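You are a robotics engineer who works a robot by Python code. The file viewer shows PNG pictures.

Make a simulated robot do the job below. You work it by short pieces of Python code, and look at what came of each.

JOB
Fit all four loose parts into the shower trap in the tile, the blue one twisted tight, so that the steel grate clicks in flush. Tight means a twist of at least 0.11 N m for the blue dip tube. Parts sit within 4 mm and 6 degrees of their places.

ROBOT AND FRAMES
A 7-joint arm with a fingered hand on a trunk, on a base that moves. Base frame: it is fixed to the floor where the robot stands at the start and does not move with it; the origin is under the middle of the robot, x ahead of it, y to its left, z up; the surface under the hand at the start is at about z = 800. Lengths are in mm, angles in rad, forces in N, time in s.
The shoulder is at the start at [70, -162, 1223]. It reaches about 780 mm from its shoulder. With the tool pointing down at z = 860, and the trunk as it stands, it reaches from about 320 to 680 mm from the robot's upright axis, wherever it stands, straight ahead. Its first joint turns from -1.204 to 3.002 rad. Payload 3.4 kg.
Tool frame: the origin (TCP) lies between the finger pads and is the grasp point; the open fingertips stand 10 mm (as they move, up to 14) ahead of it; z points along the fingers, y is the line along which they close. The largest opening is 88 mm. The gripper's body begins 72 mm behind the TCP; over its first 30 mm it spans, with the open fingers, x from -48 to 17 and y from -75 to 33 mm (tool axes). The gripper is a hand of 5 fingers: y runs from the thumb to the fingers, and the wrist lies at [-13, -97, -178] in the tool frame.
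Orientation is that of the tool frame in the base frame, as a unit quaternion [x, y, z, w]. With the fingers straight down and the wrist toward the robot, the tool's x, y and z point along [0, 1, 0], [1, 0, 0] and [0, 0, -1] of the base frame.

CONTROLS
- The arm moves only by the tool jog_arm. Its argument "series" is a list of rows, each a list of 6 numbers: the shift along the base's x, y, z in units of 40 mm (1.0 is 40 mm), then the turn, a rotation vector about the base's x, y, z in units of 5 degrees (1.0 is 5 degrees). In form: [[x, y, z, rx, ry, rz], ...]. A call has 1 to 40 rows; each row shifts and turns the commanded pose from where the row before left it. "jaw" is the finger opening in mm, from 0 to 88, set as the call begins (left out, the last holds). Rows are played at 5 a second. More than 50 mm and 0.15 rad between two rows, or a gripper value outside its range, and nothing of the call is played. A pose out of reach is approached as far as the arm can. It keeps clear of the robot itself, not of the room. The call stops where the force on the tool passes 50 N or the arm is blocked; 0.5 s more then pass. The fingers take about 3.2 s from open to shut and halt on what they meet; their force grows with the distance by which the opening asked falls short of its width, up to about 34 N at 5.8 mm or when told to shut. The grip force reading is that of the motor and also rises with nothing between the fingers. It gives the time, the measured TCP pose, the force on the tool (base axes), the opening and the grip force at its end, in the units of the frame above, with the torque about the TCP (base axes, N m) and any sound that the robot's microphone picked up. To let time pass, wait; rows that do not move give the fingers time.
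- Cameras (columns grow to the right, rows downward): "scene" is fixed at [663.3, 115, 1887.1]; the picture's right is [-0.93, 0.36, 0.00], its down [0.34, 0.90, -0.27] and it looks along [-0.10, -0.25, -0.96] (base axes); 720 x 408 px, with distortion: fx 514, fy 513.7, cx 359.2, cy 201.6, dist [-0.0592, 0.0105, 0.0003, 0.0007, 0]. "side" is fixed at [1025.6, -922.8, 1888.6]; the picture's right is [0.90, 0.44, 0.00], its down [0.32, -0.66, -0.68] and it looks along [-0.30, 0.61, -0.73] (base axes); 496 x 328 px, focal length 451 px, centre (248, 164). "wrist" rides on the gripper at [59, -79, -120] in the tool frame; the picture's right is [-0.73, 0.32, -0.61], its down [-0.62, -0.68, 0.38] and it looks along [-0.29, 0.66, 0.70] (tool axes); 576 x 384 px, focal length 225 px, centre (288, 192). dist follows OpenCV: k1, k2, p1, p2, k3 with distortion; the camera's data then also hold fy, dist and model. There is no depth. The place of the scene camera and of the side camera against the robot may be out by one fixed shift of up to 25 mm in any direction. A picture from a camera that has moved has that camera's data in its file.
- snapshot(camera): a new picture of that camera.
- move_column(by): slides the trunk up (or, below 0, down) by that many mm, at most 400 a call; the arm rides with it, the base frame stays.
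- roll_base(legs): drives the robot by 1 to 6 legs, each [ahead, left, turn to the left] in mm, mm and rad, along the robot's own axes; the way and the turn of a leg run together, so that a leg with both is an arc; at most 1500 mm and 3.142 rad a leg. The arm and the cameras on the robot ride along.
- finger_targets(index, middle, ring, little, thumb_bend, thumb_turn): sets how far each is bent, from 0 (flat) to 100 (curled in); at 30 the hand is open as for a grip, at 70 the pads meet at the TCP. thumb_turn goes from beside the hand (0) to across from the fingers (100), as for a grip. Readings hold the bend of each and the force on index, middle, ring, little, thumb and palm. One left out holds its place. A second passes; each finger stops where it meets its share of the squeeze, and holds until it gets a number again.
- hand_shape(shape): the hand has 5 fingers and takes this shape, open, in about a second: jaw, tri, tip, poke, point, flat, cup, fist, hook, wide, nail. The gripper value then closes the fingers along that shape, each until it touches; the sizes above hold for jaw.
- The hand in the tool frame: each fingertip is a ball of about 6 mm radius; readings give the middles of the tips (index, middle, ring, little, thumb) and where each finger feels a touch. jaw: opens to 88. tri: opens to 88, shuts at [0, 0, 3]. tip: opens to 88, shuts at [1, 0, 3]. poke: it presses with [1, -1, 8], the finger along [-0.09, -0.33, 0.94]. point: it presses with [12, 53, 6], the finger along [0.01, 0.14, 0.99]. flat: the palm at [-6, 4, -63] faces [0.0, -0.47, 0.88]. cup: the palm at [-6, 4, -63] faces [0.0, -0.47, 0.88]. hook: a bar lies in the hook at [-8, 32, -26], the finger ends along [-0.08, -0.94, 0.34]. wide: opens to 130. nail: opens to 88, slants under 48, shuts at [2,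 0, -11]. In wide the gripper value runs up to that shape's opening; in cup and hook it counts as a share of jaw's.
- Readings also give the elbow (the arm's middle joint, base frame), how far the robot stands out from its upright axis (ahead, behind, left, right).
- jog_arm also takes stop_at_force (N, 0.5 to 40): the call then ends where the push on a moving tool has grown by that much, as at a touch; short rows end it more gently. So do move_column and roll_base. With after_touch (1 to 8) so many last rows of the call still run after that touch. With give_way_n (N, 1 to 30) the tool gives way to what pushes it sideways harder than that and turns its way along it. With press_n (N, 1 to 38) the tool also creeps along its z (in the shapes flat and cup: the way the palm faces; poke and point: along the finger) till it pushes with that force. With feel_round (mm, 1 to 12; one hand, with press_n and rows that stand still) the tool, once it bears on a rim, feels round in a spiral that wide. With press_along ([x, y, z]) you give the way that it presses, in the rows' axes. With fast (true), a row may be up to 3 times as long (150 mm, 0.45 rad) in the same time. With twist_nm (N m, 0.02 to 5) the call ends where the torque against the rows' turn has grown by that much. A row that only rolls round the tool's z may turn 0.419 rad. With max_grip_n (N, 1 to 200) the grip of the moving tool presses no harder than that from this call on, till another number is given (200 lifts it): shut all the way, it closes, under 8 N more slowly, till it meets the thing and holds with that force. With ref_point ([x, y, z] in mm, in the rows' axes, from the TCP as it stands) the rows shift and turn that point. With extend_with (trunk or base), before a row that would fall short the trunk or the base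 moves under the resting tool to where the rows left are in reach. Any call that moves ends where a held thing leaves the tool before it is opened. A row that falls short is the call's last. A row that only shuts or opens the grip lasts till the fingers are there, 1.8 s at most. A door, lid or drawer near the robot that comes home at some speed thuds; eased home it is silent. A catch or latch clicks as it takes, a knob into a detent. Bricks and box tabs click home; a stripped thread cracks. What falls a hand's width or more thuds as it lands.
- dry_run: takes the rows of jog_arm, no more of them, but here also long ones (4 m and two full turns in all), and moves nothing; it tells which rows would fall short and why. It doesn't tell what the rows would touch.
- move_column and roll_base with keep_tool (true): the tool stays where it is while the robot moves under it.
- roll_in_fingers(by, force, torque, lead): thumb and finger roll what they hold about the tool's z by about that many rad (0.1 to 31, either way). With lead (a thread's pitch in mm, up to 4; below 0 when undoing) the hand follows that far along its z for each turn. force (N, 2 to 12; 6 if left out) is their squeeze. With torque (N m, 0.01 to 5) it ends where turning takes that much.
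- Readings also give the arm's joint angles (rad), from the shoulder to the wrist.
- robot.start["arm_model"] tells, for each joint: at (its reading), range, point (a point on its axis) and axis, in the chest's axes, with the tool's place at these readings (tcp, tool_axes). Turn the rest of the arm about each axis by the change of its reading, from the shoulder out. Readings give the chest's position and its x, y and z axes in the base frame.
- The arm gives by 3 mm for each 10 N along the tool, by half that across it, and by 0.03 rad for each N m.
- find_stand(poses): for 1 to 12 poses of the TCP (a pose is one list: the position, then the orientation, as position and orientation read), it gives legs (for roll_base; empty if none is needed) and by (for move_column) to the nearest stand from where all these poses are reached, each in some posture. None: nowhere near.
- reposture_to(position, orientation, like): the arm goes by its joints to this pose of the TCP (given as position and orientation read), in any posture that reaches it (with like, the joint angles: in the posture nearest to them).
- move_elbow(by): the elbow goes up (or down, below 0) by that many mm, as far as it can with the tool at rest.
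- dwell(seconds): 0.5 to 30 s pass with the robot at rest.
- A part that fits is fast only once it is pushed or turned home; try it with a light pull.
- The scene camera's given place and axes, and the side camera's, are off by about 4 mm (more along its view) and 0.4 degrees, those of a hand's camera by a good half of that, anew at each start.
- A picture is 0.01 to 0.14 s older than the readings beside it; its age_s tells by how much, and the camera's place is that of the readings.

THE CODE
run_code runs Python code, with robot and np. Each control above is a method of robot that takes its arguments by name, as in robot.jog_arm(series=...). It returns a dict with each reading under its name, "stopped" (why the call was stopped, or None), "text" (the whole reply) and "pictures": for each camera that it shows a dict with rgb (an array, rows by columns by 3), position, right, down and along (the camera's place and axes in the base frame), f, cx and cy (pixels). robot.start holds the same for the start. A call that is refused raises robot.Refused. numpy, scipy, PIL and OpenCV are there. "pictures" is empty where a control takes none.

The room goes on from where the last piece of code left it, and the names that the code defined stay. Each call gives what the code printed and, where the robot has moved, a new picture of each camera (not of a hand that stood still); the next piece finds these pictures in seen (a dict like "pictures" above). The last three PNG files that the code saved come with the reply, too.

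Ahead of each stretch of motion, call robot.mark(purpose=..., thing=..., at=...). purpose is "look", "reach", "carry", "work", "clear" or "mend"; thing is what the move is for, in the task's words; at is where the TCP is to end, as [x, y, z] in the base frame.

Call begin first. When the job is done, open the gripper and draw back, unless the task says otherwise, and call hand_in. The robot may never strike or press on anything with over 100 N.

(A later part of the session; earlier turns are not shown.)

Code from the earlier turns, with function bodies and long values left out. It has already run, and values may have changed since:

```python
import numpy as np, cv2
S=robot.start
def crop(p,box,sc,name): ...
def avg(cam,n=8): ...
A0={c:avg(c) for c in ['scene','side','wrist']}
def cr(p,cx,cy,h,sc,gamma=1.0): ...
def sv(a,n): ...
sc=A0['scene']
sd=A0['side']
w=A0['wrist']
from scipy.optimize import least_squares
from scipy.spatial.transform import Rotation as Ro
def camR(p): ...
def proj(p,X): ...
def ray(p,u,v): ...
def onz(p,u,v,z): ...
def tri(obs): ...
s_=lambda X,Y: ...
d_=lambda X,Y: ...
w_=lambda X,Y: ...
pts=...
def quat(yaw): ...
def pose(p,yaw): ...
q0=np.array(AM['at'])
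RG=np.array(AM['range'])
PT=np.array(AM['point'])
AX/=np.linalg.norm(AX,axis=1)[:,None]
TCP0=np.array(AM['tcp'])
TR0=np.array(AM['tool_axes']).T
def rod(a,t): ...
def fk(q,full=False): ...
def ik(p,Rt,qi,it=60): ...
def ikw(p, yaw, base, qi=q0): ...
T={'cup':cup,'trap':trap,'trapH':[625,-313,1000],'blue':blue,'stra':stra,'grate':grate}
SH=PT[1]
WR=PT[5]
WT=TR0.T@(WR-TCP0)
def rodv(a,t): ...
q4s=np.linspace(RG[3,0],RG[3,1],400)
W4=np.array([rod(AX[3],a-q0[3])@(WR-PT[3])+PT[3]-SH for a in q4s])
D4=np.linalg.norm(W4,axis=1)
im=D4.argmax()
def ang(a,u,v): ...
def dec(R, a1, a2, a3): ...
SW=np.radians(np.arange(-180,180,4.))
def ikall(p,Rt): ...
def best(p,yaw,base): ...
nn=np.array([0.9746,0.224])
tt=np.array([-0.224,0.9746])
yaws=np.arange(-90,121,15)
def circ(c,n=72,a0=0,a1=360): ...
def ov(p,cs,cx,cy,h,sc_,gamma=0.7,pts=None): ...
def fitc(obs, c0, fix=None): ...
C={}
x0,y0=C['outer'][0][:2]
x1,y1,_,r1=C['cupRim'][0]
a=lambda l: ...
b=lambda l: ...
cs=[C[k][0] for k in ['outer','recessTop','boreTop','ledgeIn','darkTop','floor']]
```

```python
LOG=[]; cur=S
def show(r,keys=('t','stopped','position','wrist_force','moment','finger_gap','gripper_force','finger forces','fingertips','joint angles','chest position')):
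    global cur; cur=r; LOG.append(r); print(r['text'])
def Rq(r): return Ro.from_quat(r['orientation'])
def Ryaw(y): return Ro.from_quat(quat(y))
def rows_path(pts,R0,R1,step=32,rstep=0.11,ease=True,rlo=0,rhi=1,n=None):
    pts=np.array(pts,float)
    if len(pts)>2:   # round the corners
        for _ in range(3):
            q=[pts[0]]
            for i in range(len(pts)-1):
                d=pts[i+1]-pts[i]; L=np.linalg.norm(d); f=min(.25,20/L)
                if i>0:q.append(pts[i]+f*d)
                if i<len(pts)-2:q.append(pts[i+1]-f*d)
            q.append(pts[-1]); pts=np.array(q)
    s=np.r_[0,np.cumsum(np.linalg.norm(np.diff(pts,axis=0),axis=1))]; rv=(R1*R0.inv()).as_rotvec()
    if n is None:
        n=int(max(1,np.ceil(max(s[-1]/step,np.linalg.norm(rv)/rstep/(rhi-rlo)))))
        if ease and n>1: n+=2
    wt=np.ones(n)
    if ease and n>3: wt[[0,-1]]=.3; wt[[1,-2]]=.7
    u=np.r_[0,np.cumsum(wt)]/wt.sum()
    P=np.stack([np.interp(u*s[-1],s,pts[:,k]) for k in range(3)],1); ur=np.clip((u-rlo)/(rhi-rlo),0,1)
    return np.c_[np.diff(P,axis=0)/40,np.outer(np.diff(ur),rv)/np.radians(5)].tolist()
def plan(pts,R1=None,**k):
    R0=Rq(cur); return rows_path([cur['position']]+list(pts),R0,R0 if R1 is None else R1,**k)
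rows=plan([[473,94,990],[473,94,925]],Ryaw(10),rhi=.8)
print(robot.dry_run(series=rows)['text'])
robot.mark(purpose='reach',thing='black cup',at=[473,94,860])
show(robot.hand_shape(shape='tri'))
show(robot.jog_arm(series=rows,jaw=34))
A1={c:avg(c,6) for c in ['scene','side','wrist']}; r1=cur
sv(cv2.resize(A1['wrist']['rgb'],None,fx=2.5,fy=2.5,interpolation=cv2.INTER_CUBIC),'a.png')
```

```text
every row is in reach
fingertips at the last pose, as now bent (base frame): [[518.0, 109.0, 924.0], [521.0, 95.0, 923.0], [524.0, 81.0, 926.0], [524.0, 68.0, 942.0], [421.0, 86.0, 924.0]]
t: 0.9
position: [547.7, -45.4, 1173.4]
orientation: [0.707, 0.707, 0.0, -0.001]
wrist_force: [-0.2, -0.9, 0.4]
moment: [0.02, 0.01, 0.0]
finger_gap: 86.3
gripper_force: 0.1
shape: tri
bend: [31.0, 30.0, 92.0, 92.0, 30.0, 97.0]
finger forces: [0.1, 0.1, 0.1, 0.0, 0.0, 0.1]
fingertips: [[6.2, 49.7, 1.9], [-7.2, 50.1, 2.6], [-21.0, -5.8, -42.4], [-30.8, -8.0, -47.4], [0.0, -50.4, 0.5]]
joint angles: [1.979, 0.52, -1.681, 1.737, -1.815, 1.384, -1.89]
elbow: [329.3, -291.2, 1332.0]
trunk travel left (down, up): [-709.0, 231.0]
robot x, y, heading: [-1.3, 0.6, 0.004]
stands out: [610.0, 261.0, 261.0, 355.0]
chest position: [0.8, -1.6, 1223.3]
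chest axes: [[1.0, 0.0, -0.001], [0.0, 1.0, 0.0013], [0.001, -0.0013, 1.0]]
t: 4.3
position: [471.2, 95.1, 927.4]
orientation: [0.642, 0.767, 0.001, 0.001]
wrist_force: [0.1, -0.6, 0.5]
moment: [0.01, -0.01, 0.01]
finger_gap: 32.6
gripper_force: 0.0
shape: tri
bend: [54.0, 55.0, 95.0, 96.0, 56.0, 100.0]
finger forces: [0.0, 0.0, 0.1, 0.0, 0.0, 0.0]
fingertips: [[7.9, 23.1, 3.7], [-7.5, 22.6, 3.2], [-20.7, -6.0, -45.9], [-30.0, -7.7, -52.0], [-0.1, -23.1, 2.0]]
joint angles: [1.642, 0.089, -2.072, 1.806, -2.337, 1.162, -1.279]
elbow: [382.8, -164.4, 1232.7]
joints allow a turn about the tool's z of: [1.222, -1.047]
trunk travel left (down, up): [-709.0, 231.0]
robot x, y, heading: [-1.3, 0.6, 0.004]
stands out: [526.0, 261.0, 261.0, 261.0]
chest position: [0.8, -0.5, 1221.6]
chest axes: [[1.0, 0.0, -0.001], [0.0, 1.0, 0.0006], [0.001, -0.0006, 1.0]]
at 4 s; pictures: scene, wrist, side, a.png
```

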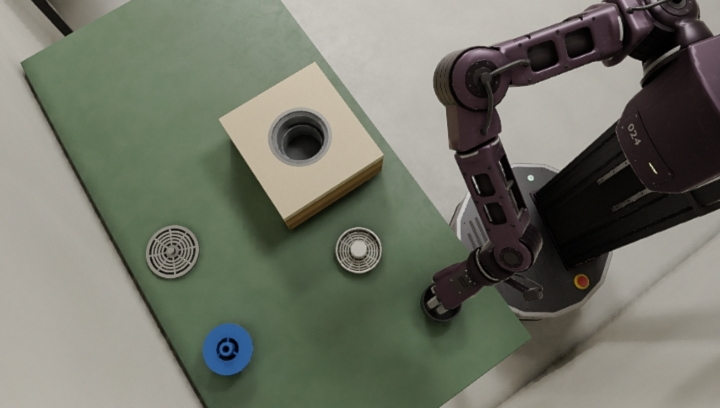

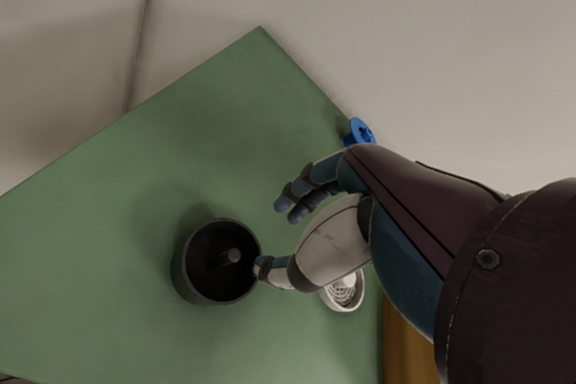

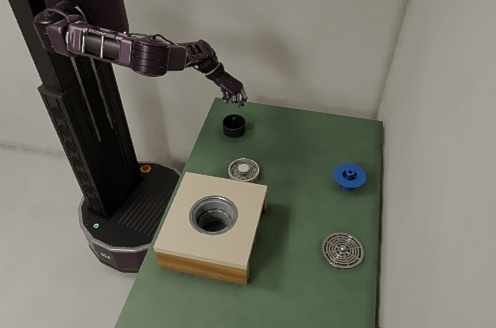

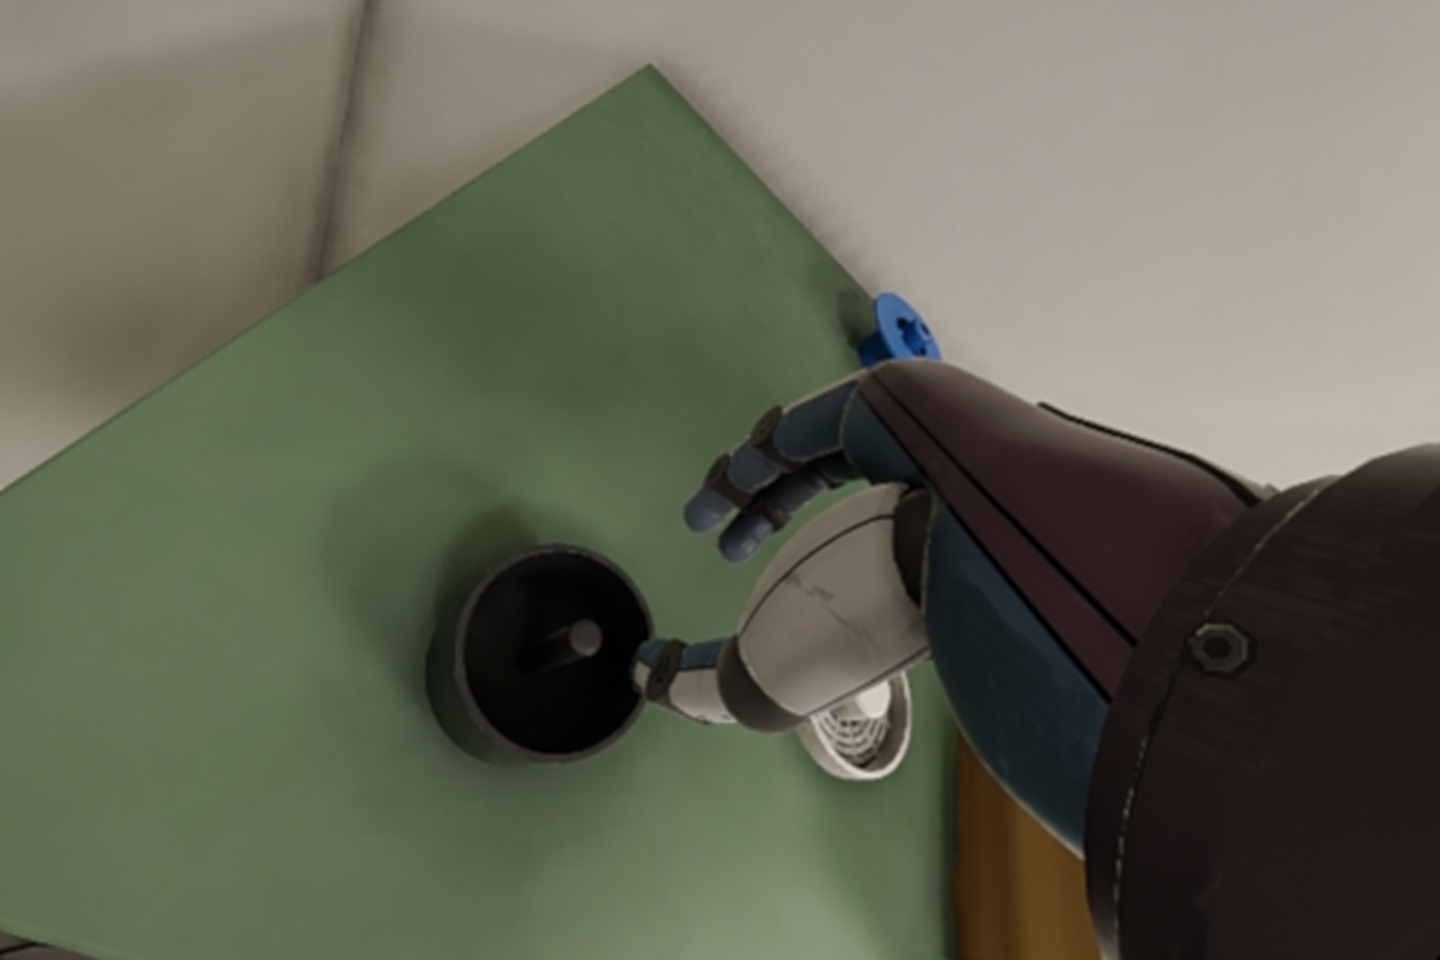

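```python
w1=A1['wrist']
def tips(r): return np.array(r['position'])+Rq(r).apply(np.array(r['fingertips']))
def ovtips(p,r,cx,cy,h,sc_,gamma=.55,cs=[]):
    im=ov(p,cs,cx,cy,h,sc_,gamma)
    for X in tips(r):
        u,v=proj(p,X)[0]; d=(X-p['position'])@camR(p)[2]
        cv2.circle(im,(int(round((u-cx+h)*sc_)),int(round((v-cy+h)*sc_))),int(6*p['f']/d*sc_),(255,255,0),1)
    return im
print(r1['position'],r1['orientation'],w1['position'],Rq(r1).inv().apply(w1['position']-r1['position']),Rq(S).inv().apply(w['position']-S['position']))
print(tri([(w,30,245+330/9),(w1,585/2.5-.5,637/2.5-.5)]))
sv(ovtips(w1,r1,250,240,85,8),'a.png')
sv(np.hstack([ovtips(A1['scene'],r1,450,290,40,9),ovtips(A1['side'],r1,228,100,40,9)]),'b.png')
sv(np.hstack([ovtips(A0['scene'],S,385,195,45,8),ovtips(A0['side'],S,232,55,36,10)]),'c.png')
```

```text
[471.2, 95.1, 927.4] [0.642, 0.767, 0.001, 0.001] [ 382.9  139.8 1048.3] [  59.52  -78.71 -121.14] [  58.87  -79.97 -121.3 ]
(array([471.46,  96.36, 856.78]), [array([0. , 0.2]), array([-0. , -0.2])])
at 4 s; pictures: a.png, b.png, c.png
```

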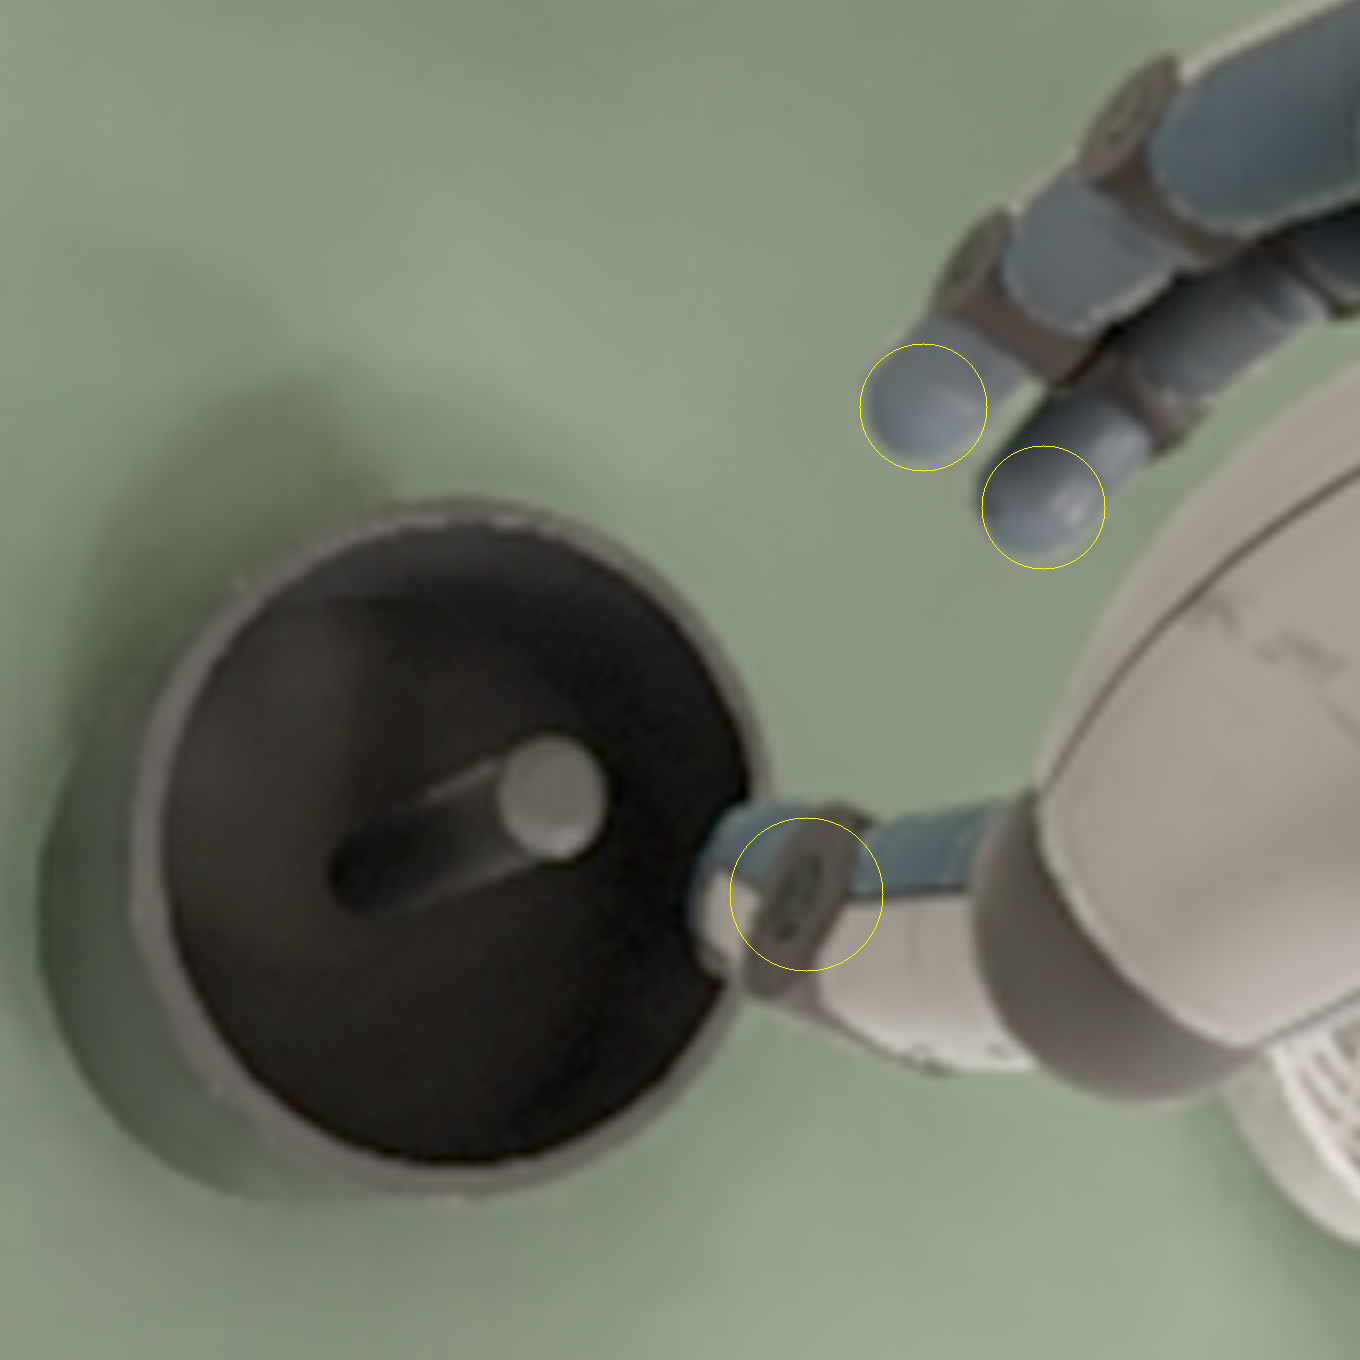

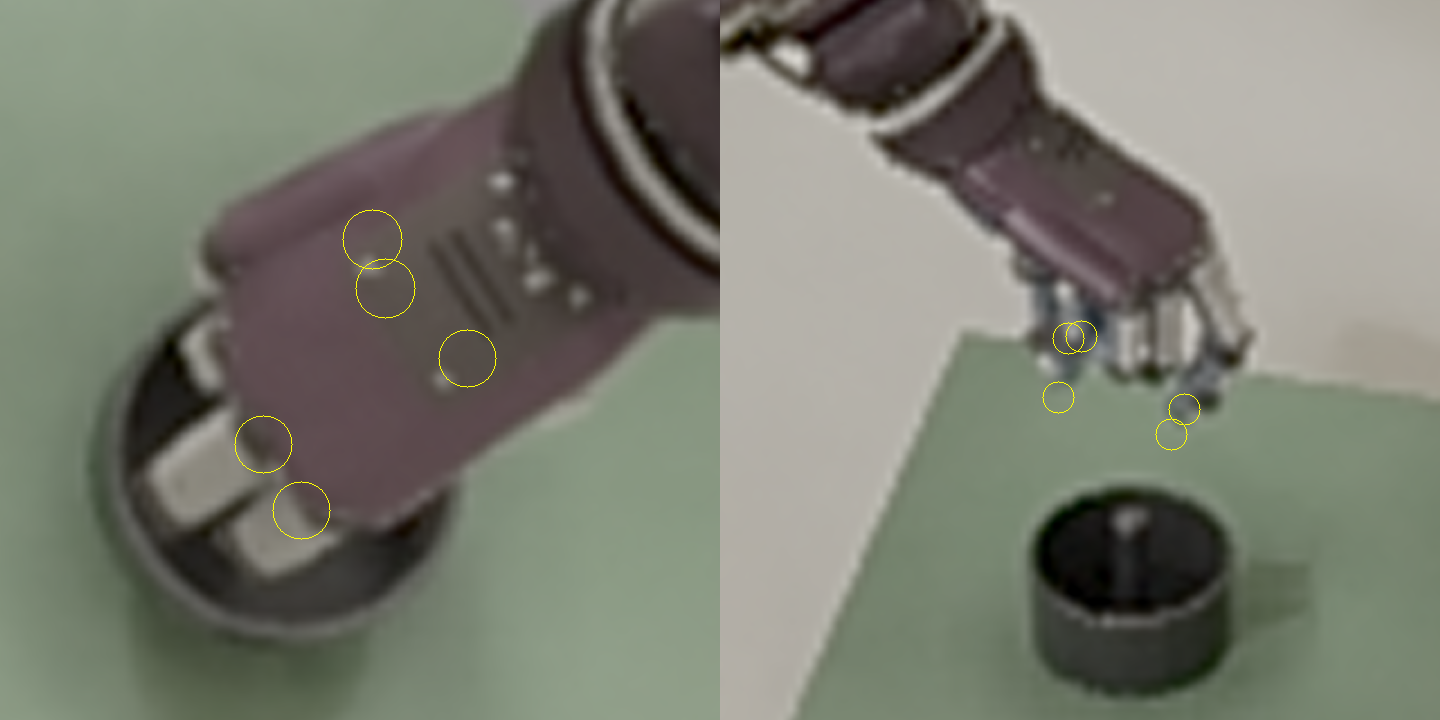

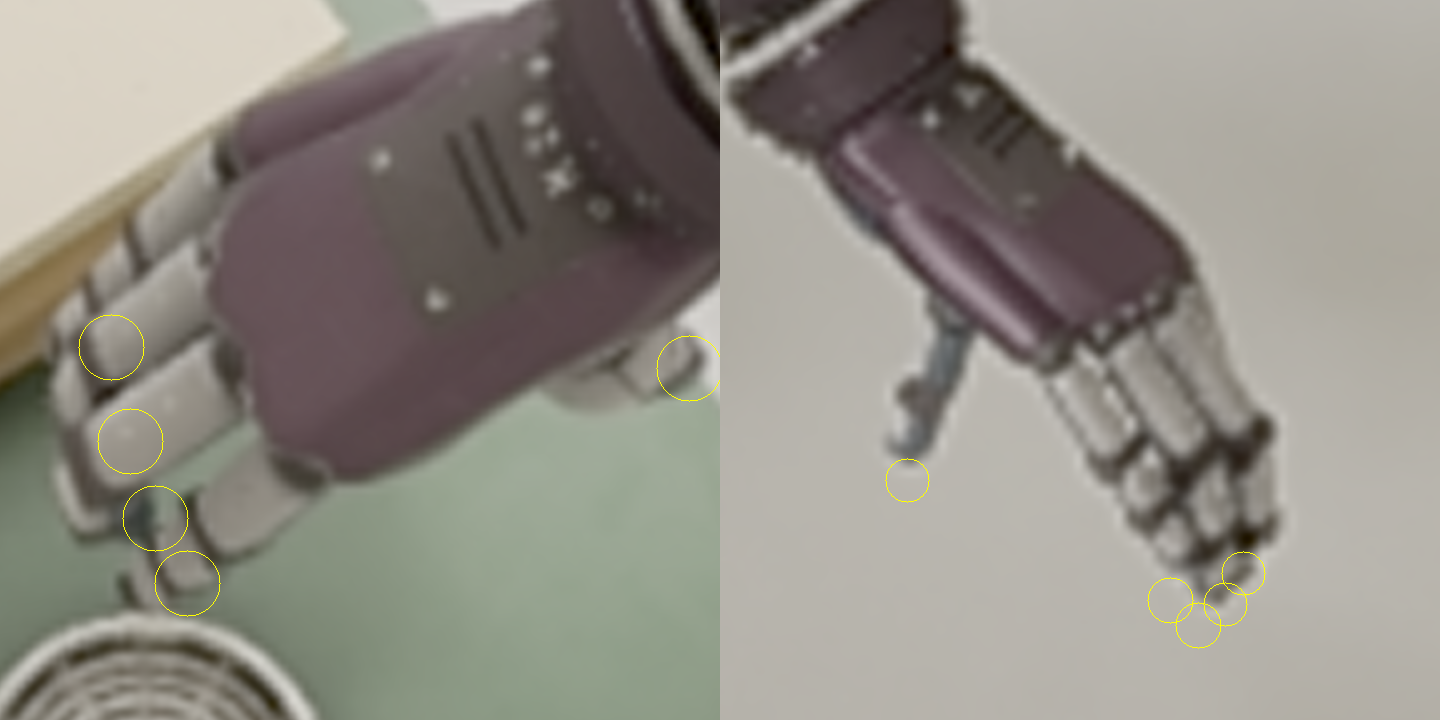

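```python
# ---- bundle adjustment: views, points, circles
V={'scene':A0['scene'],'side':A0['side'],'w0':w,'w1':w1}
RD={'w0':S,'w1':r1}
PO={k:{('w0' if c=='wrist' else c):v for c,v in o.items()} for k,o in pts.items() if k not in('tabFL','tabNL','grknob')}
PO['post']['w1']=(165+552/8,155+797/8)
TIPS=[('w1',np.array(r1['fingertips'][0]),(165+922/8,155+400/8)),('w1',np.array(r1['fingertips'][1]),(165+1035/8,155+497/8))]
CO={}   # circle name -> {view: edge pixels}
CE={}   # circle estimates
CAMT=np.array([59.2,-79.3,-121.2]); RCT=(camR(w)@Rq(S).as_matrix()+camR(w1)@Rq(r1).as_matrix())/2
def adj(p,dt,dr):
    q={k:v for k,v in p.items()}; R=Ro.from_rotvec(dr).as_matrix()@camR(p)
    q['right'],q['down'],q['along']=R; q['position']=p['position']+dt; return q
CAL=np.zeros(21)
def cal(p,name,x=None,e=np.zeros(6)):
    x=CAL if x is None else x
    if name.startswith('scene'): return adj(p,x[0:3]+x[3:6],x[6:9])
    if name.startswith('side'): return adj(p,x[0:3]+x[9:12],x[12:15])
    return adj(p,camR(p).T@x[15:18]+e[:3],x[18:21]+e[3:])
def toolcam(x=None):
    p=dict(position=CAMT,right=RCT[0],down=RCT[1],along=RCT[2],f=w['f'],cx=w['cx'],cy=w['cy']); return cal(p,'w',x)
def rays(p,uv):
    uv=np.array(uv,float); xy=np.c_[(uv[:,0]+.5-p['cx'])/p['f'],(uv[:,1]+.5-p['cy'])/p.get('fy',p['f'])]
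    if 'dist' in p: xy=cv2.undistortPoints(xy[:,None],np.eye(3),np.array(p['dist'],float))[:,0]
    return np.c_[xy,np.ones(len(xy))]@camR(p)
def cres(p,c,uv):
    d=rays(p,uv); X=p['position']+d*((c[2]-p['position'][2])/d[:,2])[:,None]; t=np.arctan2(X[:,1]-c[1],X[:,0]-c[0])
    f=lambda t:proj(p,np.c_[c[0]+c[3]*np.cos(t),c[1]+c[3]*np.sin(t),np.full(len(t),c[2])])
    a=f(t); tg=f(t+1e-3)-a; tg/=np.linalg.norm(tg,axis=1)[:,None]; e=np.array(uv)-a
    return e[:,0]*tg[:,1]-e[:,1]*tg[:,0]
SIG=np.r_[[15]*3,[3]*3,[.005]*3,[3]*3,[.005]*3,[1.5]*3,[.003]*3]
COAX=[]
def BA(verbose=True):
    global CAL,PE,EV,VC
    wv=[k for k in V if k[0]=='w']; pn=list(PO); cn=list(CO)
    P_=np.array([tri([(cal(V[c],c),*PO[k][c]) for c in PO[k]])[0] for k in pn])
    x0=np.r_[CAL,np.zeros(6*len(wv)),P_.ravel(),np.ravel([CE[k] for k in cn])]
    def un(x):
        e=dict(zip(wv,x[21:21+6*len(wv)].reshape(-1,6))); o=21+6*len(wv)
        P=dict(zip(pn,x[o:o+3*len(pn)].reshape(-1,3))); o+=3*len(pn)
        return e,P,dict(zip(cn,x[o:].reshape(-1,4))),{k:cal(V[k],k,x[:21],e.get(k,np.zeros(6))) for k in V}
    def f(x):
        e,P,Cc,vc=un(x); r=[x[:21]/SIG]+[e[k]/np.r_[[.6]*3,[.002]*3] for k in e]
        for k in pn:
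            for c,uv in PO[k].items(): r.append((proj(vc[c],P[k])[0]-uv)/.35)
        tc=toolcam(x[:21])
        for _,X,uv in TIPS: r.append((proj(tc,X)[0]-uv)/.7)
        for k in cn:
            for c,uv in CO[k].items(): r.append(cres(vc[c],Cc[k],uv)/.25*np.sqrt(min(1,8/len(uv))))
        Z={**P,**Cc}
        for a,b in COAX: r.append((Z[a][:2]-Z[b][:2])/.1)
        return np.concatenate(r)
    s=least_squares(f,x0,x_scale='jac',loss='soft_l1'); CAL=s.x[:21]; EV,PE,Cc,VC=un(s.x); CE.update(Cc)
    if verbose:
        print('cost',s.cost.round(1),len(s.fun),'cal/sig',CAL/SIG)
        for k in EV: print(k,EV[k][:3],EV[k][3:]*1000)
        for k in PE: print(k,PE[k])
        for k in Cc: print(k,Cc[k],{c:round(float(np.sqrt(np.mean(cres(VC[c],Cc[k],uv)**2))),2) for c,uv in CO[k].items()})
BA()
l=[(165+x/8,155+y/8) for x,y in [(450,495),(130,850),(460,1198),(235,590),(650,560),(215,1095),(660,1115),(770,770)]]
print('rim',fitc([(VC['w1'],l)],[471,96,840,39],{0:PE['post'][0],1:PE['post'][1]}))
l=[(165+x/8,155+y/8) for x,y in [(38,910),(70,770),(100,1090),(200,1180)]]
print('bottom',fitc([(VC['w1'],l)],[471,96,800,39],{0:PE['post'][0],1:PE['post'][1],3:39}))
```

```text
cost 4.3 77 cal/sig [-0.26 -0.   -0.33 -0.09  0.07  0.07  0.21 -0.27  0.37  0.04 -0.07 -0.14  0.87 -0.27 -0.18  0.18  0.04 -0.1   0.11 -0.    0.23]
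w0 [-0.06 -0.05 -0.01] [0.32 0.1  0.32]
w1 [0.07 0.05 0.02] [-0.2  -0.04 -0.04]
post [471.08  95.67 857.92]
bluehub [901.26  32.76 858.14]
strknob [588.78 -65.8  821.57]
tileFL [ 711.16 -159.72  898.51]
tileNL [ 476.95 -215.9   899.66]
tileNR [ 536.43 -470.99  897.49]
tileFR [ 770.55 -414.39  897.91]
rim (array([471.08,  95.67, 841.79,  39.95]), np.float64(0.41))
bottom (array([471.08,  95.67, 799.89,  39.  ]), np.float64(0.41))
at 4 s; pictures: none, as the robot has not moved
```

```python
def brief(r):
    global cur; cur=r; LOG.append(r)
    skip=('chest axes','stands out','trunk travel','shape','elbow','robot x')
    print('\n'.join(l for l in r['text'].split('\n') if not l.startswith(skip))); print('--')
Z=lambda n:[[0]*6]*n
brief(robot.jog_arm(series=plan([[471.1,95.7,854]],step=20),jaw=26))
wa=avg('wrist',4); ra=cur
print(cur['position'],onz(cal(wa,'w'),*proj(cal(wa,'w'),PE['post'])[0],858))
sv(ovtips(cal(wa,'w'),ra,265,235,85,8,cs=[[*PE['post'],6],[471.1,95.7,841,39.5]]),'a.png')
```

```text
t: 6.0
position: [468.9, 97.2, 868.8]
orientation: [0.642, 0.767, 0.002, -0.002]
wrist_force: [-2.0, -0.8, 34.8]
moment: [-0.15, 0.69, -0.01]
finger_gap: 27.2
gripper_force: 0.1
bend: [58.0, 58.0, 95.0, 96.0, 57.0, 100.0]
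finger forces: [0.0, 0.0, 0.0, 0.0, 34.2, 0.1]
fingertips: [[7.3, 18.9, 3.8], [-6.7, 19.4, 4.0], [-20.7, -6.0, -45.9], [-31.5, -7.3, -50.9], [-1.9, -17.0, 0.6]]
touch: [-, -, -, -, [0.2, -18.9, 9.8]]
joint angles: [1.501, 0.051, -2.135, 1.679, -2.454, 1.1, -1.257]
joints allow a turn about the tool's z of: [1.222, -1.222]
chest position: [-4.0, -1.1, 1222.9]
--
[468.9, 97.2, 868.8] [471.03  95.7  858.  ]
at 6 s; pictures: scene, wrist, side, a.png
```

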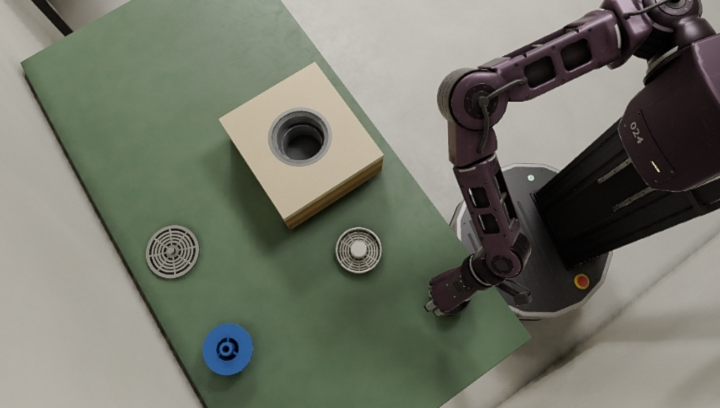

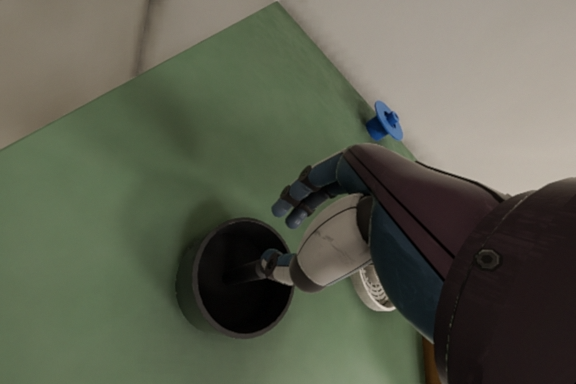

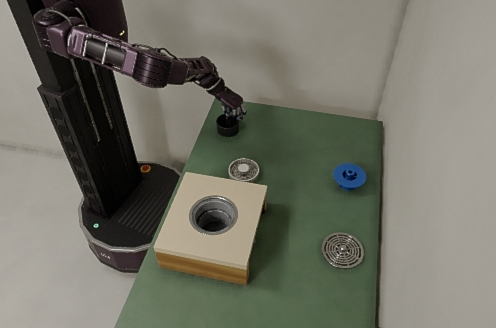

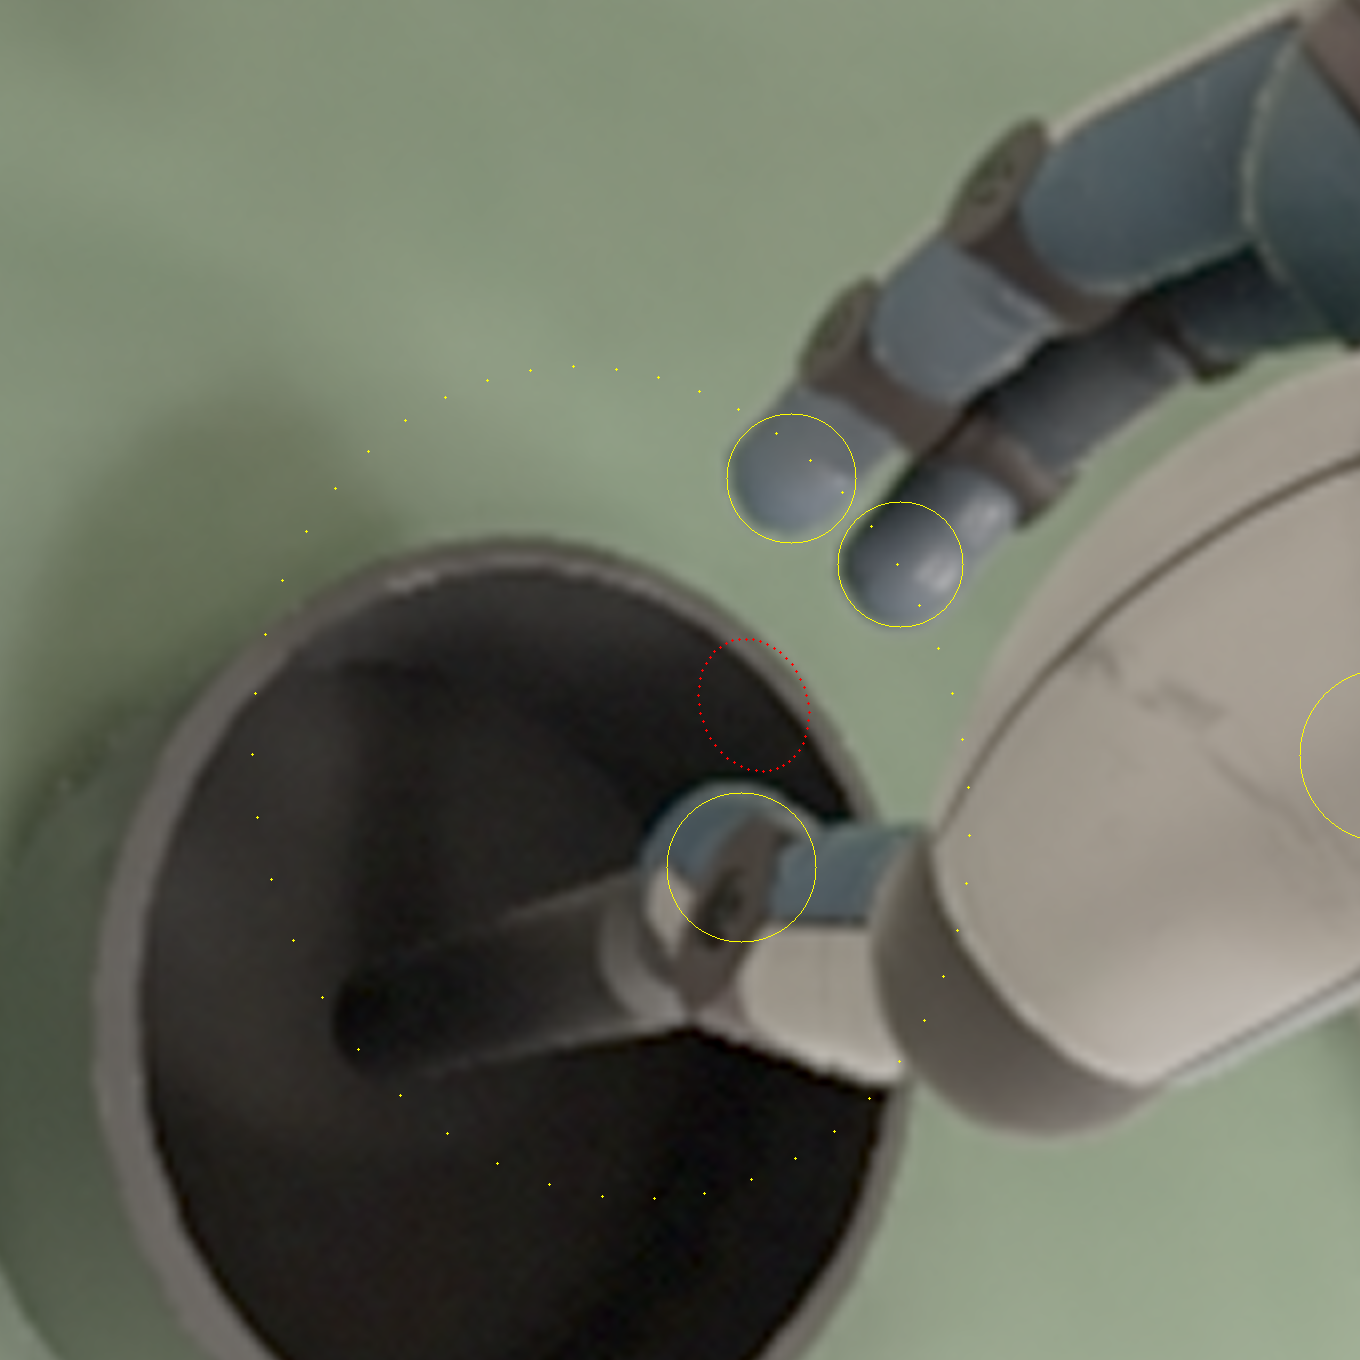

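```python
robot.mark(purpose='mend',thing='black cup',at=[471,96,880])
brief(robot.jog_arm(series=[[0,0,d/40,0,0,0] for d in (4,6,6,6,4)]+Z(1)))
wa=avg('wrist',4); ra=cur
print(cur['robot x, y, heading'],cur['chest axes'])
sv(ovtips(cal(wa,'w'),ra,255,255,85,8,cs=[[450,94,858,6],[450,94,841,39.5]]),'a.png')
```

```text
t: 7.4
position: [471.2, 95.2, 878.8]
orientation: [0.642, 0.766, 0.001, 0.001]
wrist_force: [-0.2, 0.4, -0.1]
moment: [0.0, -0.02, 0.0]
finger_gap: 25.7
gripper_force: 0.0
bend: [58.0, 58.0, 95.0, 96.0, 58.0, 100.0]
finger forces: [0.0, 0.0, 0.0, 0.0, 0.0, 0.0]
fingertips: [[7.3, 18.9, 3.8], [-6.7, 19.4, 4.0], [-20.7, -6.0, -45.9], [-31.5, -7.3, -50.9], [1.1, -20.5, 3.2]]
joint angles: [1.529, 0.065, -2.124, 1.723, -2.445, 1.126, -1.248]
joints allow a turn about the tool's z of: [1.222, -1.222]
chest position: [1.3, -1.6, 1222.8]
--
[-1.3, 0.6, 0.004] [[1.0, 0.0001, -0.0009], [-0.0001, 1.0, 0.0007], [0.0009, -0.0007, 1.0]]
at 7 s; pictures: scene, wrist, side, a.png
```

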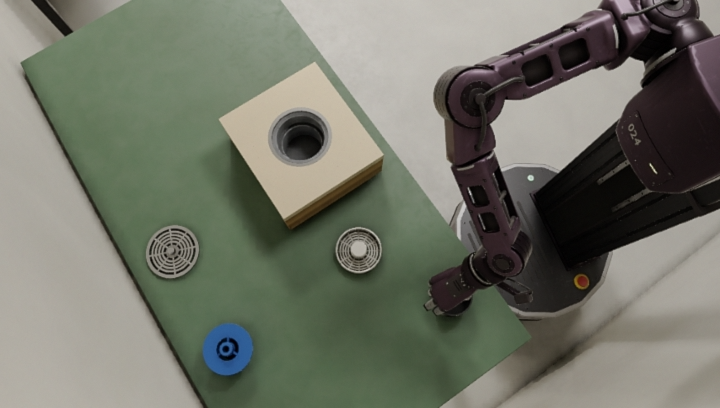

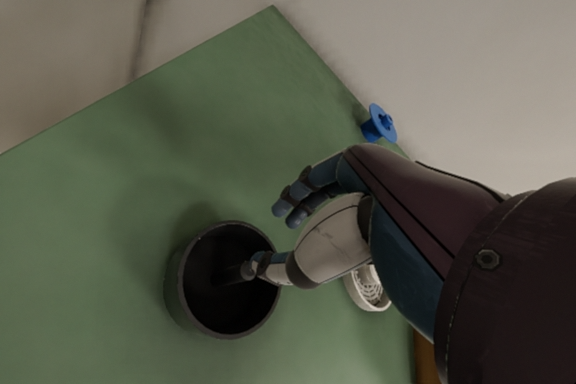

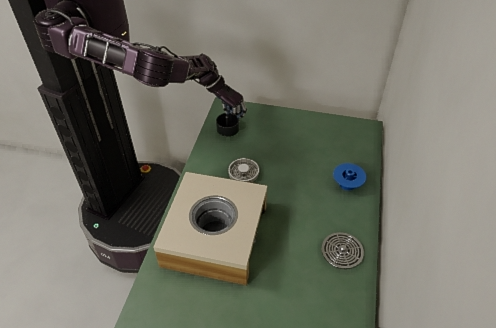

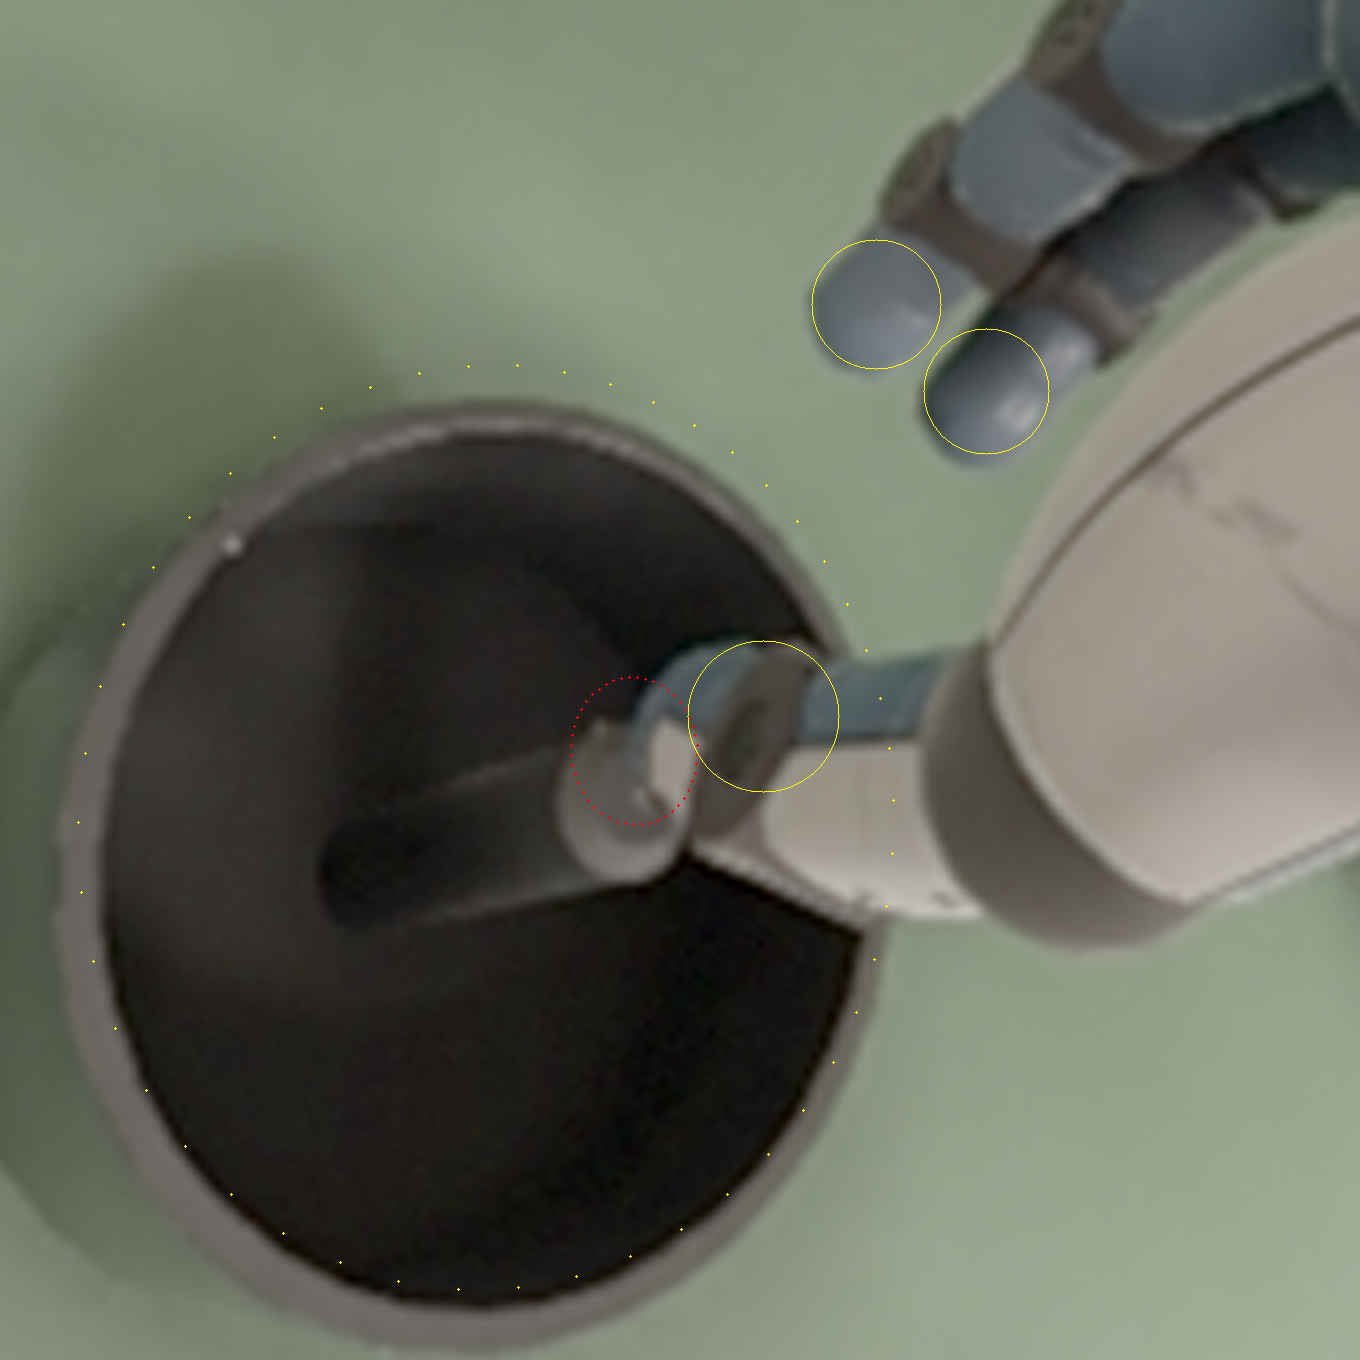

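```python
wc=cal(wa,'w')
l=[(170+x/8,170+y/8) for x,y in [(500,398),(55,900),(470,1352),(220,520),(720,495),(170,1190),(770,1220),(880,980),(105,675)]]
c=fitc([(wc,l)],[446,92,841,39.5],{2:841.5}); print(c, fitc([(wc,l)],[446,92,841,39.5],{3:39.9}))
pp=onz(wc,170+622/8,170+802/8,858); print(pp)
tg=(c[0][:2]+pp[:2])/2
robot.mark(purpose='reach',thing='black cup',at=[*tg,854])
brief(robot.jog_arm(series=plan([[*tg,876],[*tg,854]],step=6,ease=False),jaw=32,stop_at_force=4))
wa=avg('wrist',4); ra=cur
sv(ovtips(cal(wa,'w'),ra,265,235,85,8,cs=[[*tg,858,6],[*tg,841.5,39.9]]),'a.png')
```

```text
(array([446.09,  91.81, 841.5 ,  39.48]), np.float64(0.63)) (array([446.76,  91.32, 839.87,  39.9 ]), np.float64(0.64))
[445.94  92.27 858.  ]
t: 9.5
position: [446.1, 91.9, 854.2]
orientation: [0.642, 0.766, 0.0, 0.001]
wrist_force: [0.5, 0.2, -1.6]
moment: [0.01, 0.01, 0.01]
finger_gap: 30.4
gripper_force: 0.1
bend: [55.0, 55.0, 95.0, 96.0, 56.0, 100.0]
finger forces: [0.0, 0.1, 0.0, 0.1, 0.0, 0.0]
fingertips: [[6.6, 21.4, 3.7], [-6.3, 22.4, 3.9], [-20.7, -6.0, -45.9], [-31.5, -7.3, -50.9], [-0.2, -22.4, 2.6]]
joint angles: [1.468, 0.056, -2.157, 1.765, -2.529, 1.175, -1.171]
joints allow a turn about the tool's z of: [1.222, -1.396]
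chest position: [1.4, -1.6, 1222.9]
--
at 10 s; pictures: scene, wrist, side, a.png
```

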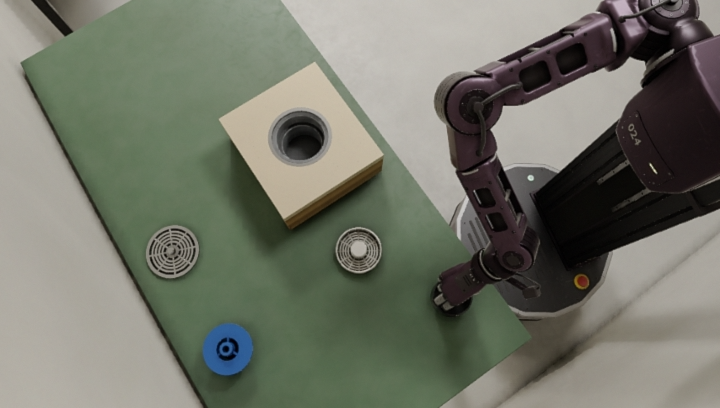

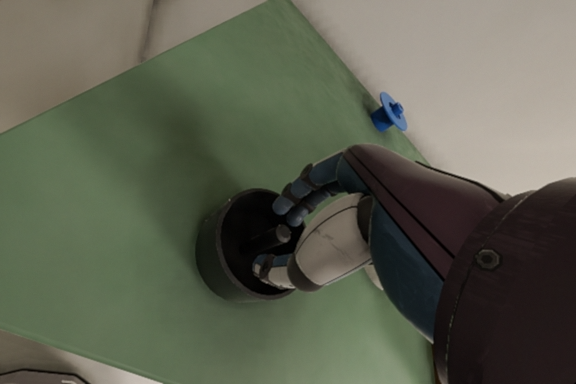

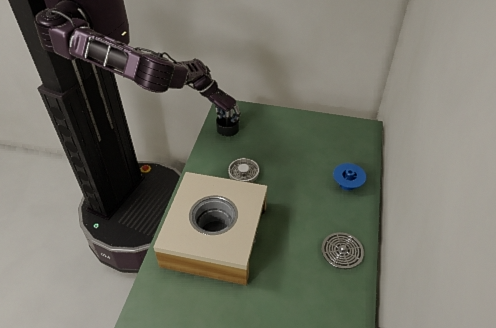

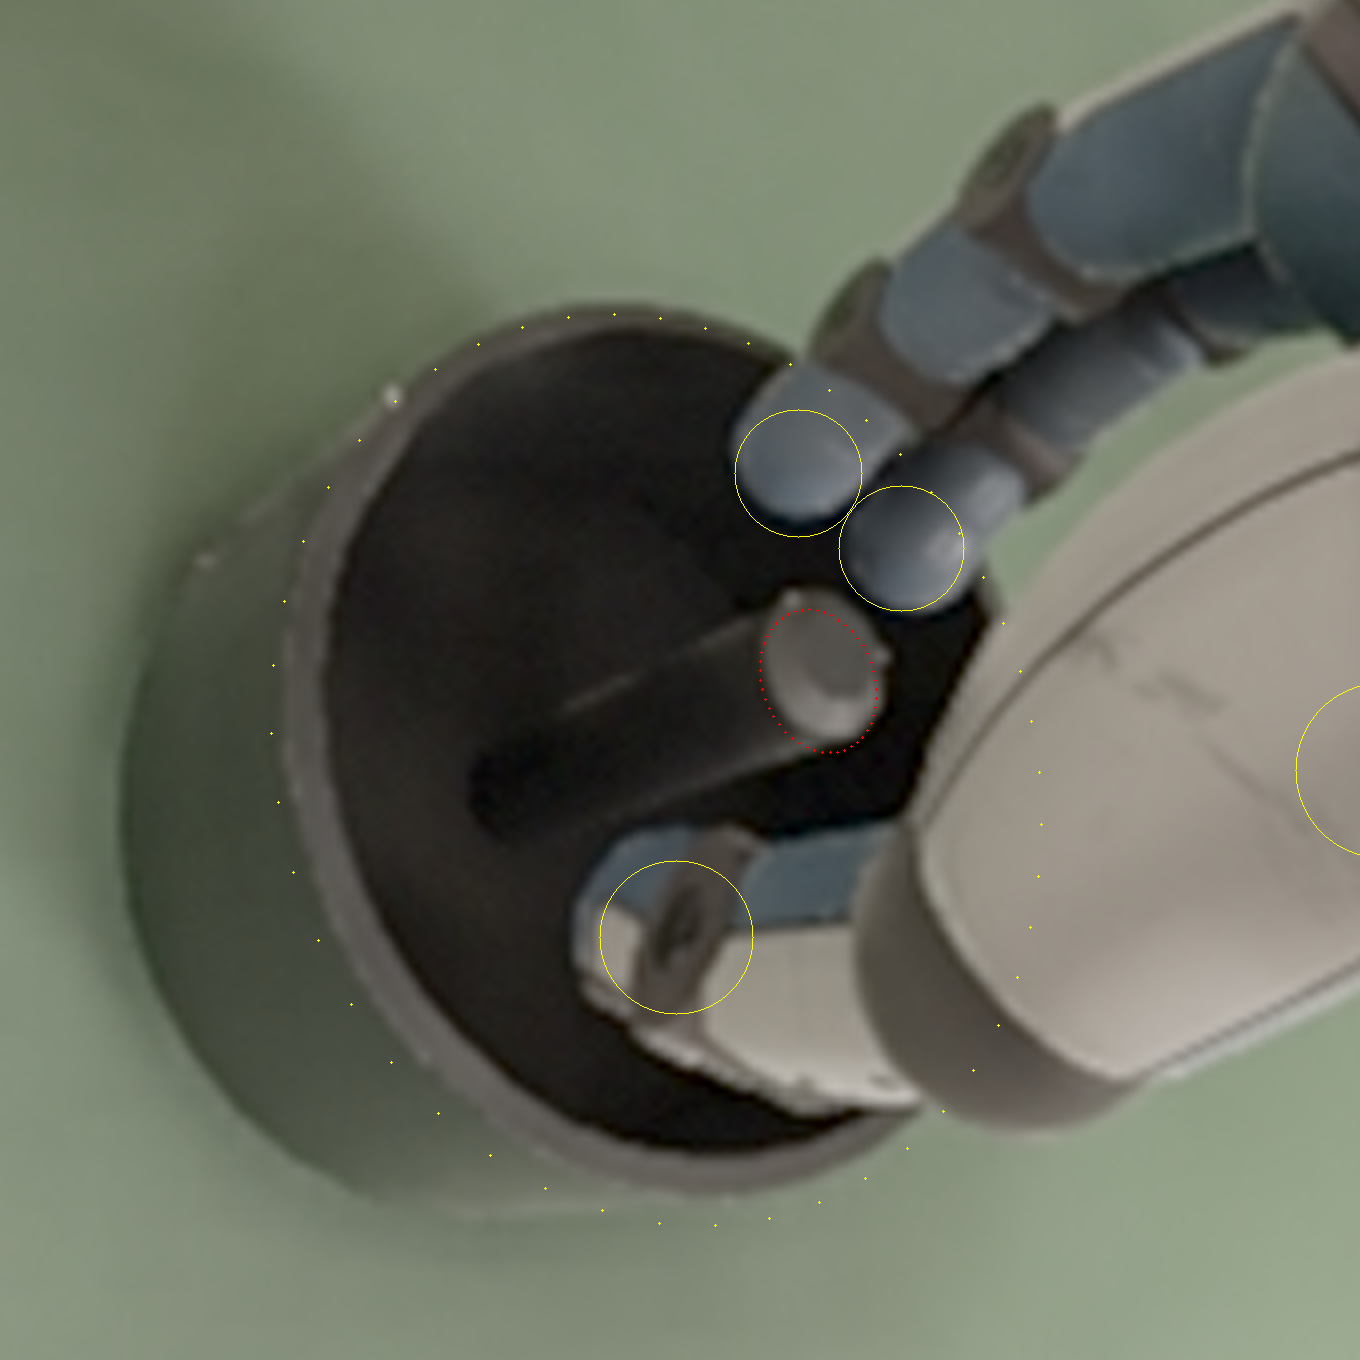

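```python
w2=avg('wrist',8); r2=cur
brief(robot.jog_arm(series=Z(1),jaw=0,max_grip_n=14))
wa=avg('wrist',6); ra=cur
sv(ovtips(cal(wa,'w'),ra,265,235,85,8,cs=[[*tg,858,6],[*tg,841.5,39.3]]),'a.png')
sv(cr(w2,389,112,28,16,.6),'b.png')
```

```text
t: 11.5
position: [446.1, 92.1, 854.6]
orientation: [0.642, 0.766, 0.002, 0.001]
wrist_force: [-0.4, 0.4, -0.8]
mean force: [0.22, 0.11, 0.04]
moment: [-0.03, -0.01, -0.01]
finger_gap: 3.9
gripper_force: 9.7
bend: [70.0, 69.0, 98.0, 99.0, 67.0, 100.0]
finger forces: [4.6, 5.7, 0.0, 0.0, 8.9, 0.0]
fingertips: [[7.5, 6.2, 3.1], [-7.8, 7.1, 2.3], [-21.2, -5.3, -50.7], [-29.9, -7.5, -56.1], [0.1, -8.5, 1.6]]
touch: [[3.3, 4.0, 2.5], [-4.7, 4.0, 3.8], -, -, [-0.1, -5.1, 2.7]]
joint angles: [1.468, 0.056, -2.157, 1.765, -2.531, 1.175, -1.171]
joints allow a turn about the tool's z of: [1.222, -1.396]
chest position: [1.3, -1.6, 1222.9]
--
at 11 s; pictures: scene, wrist, side, a.png, b.png
```

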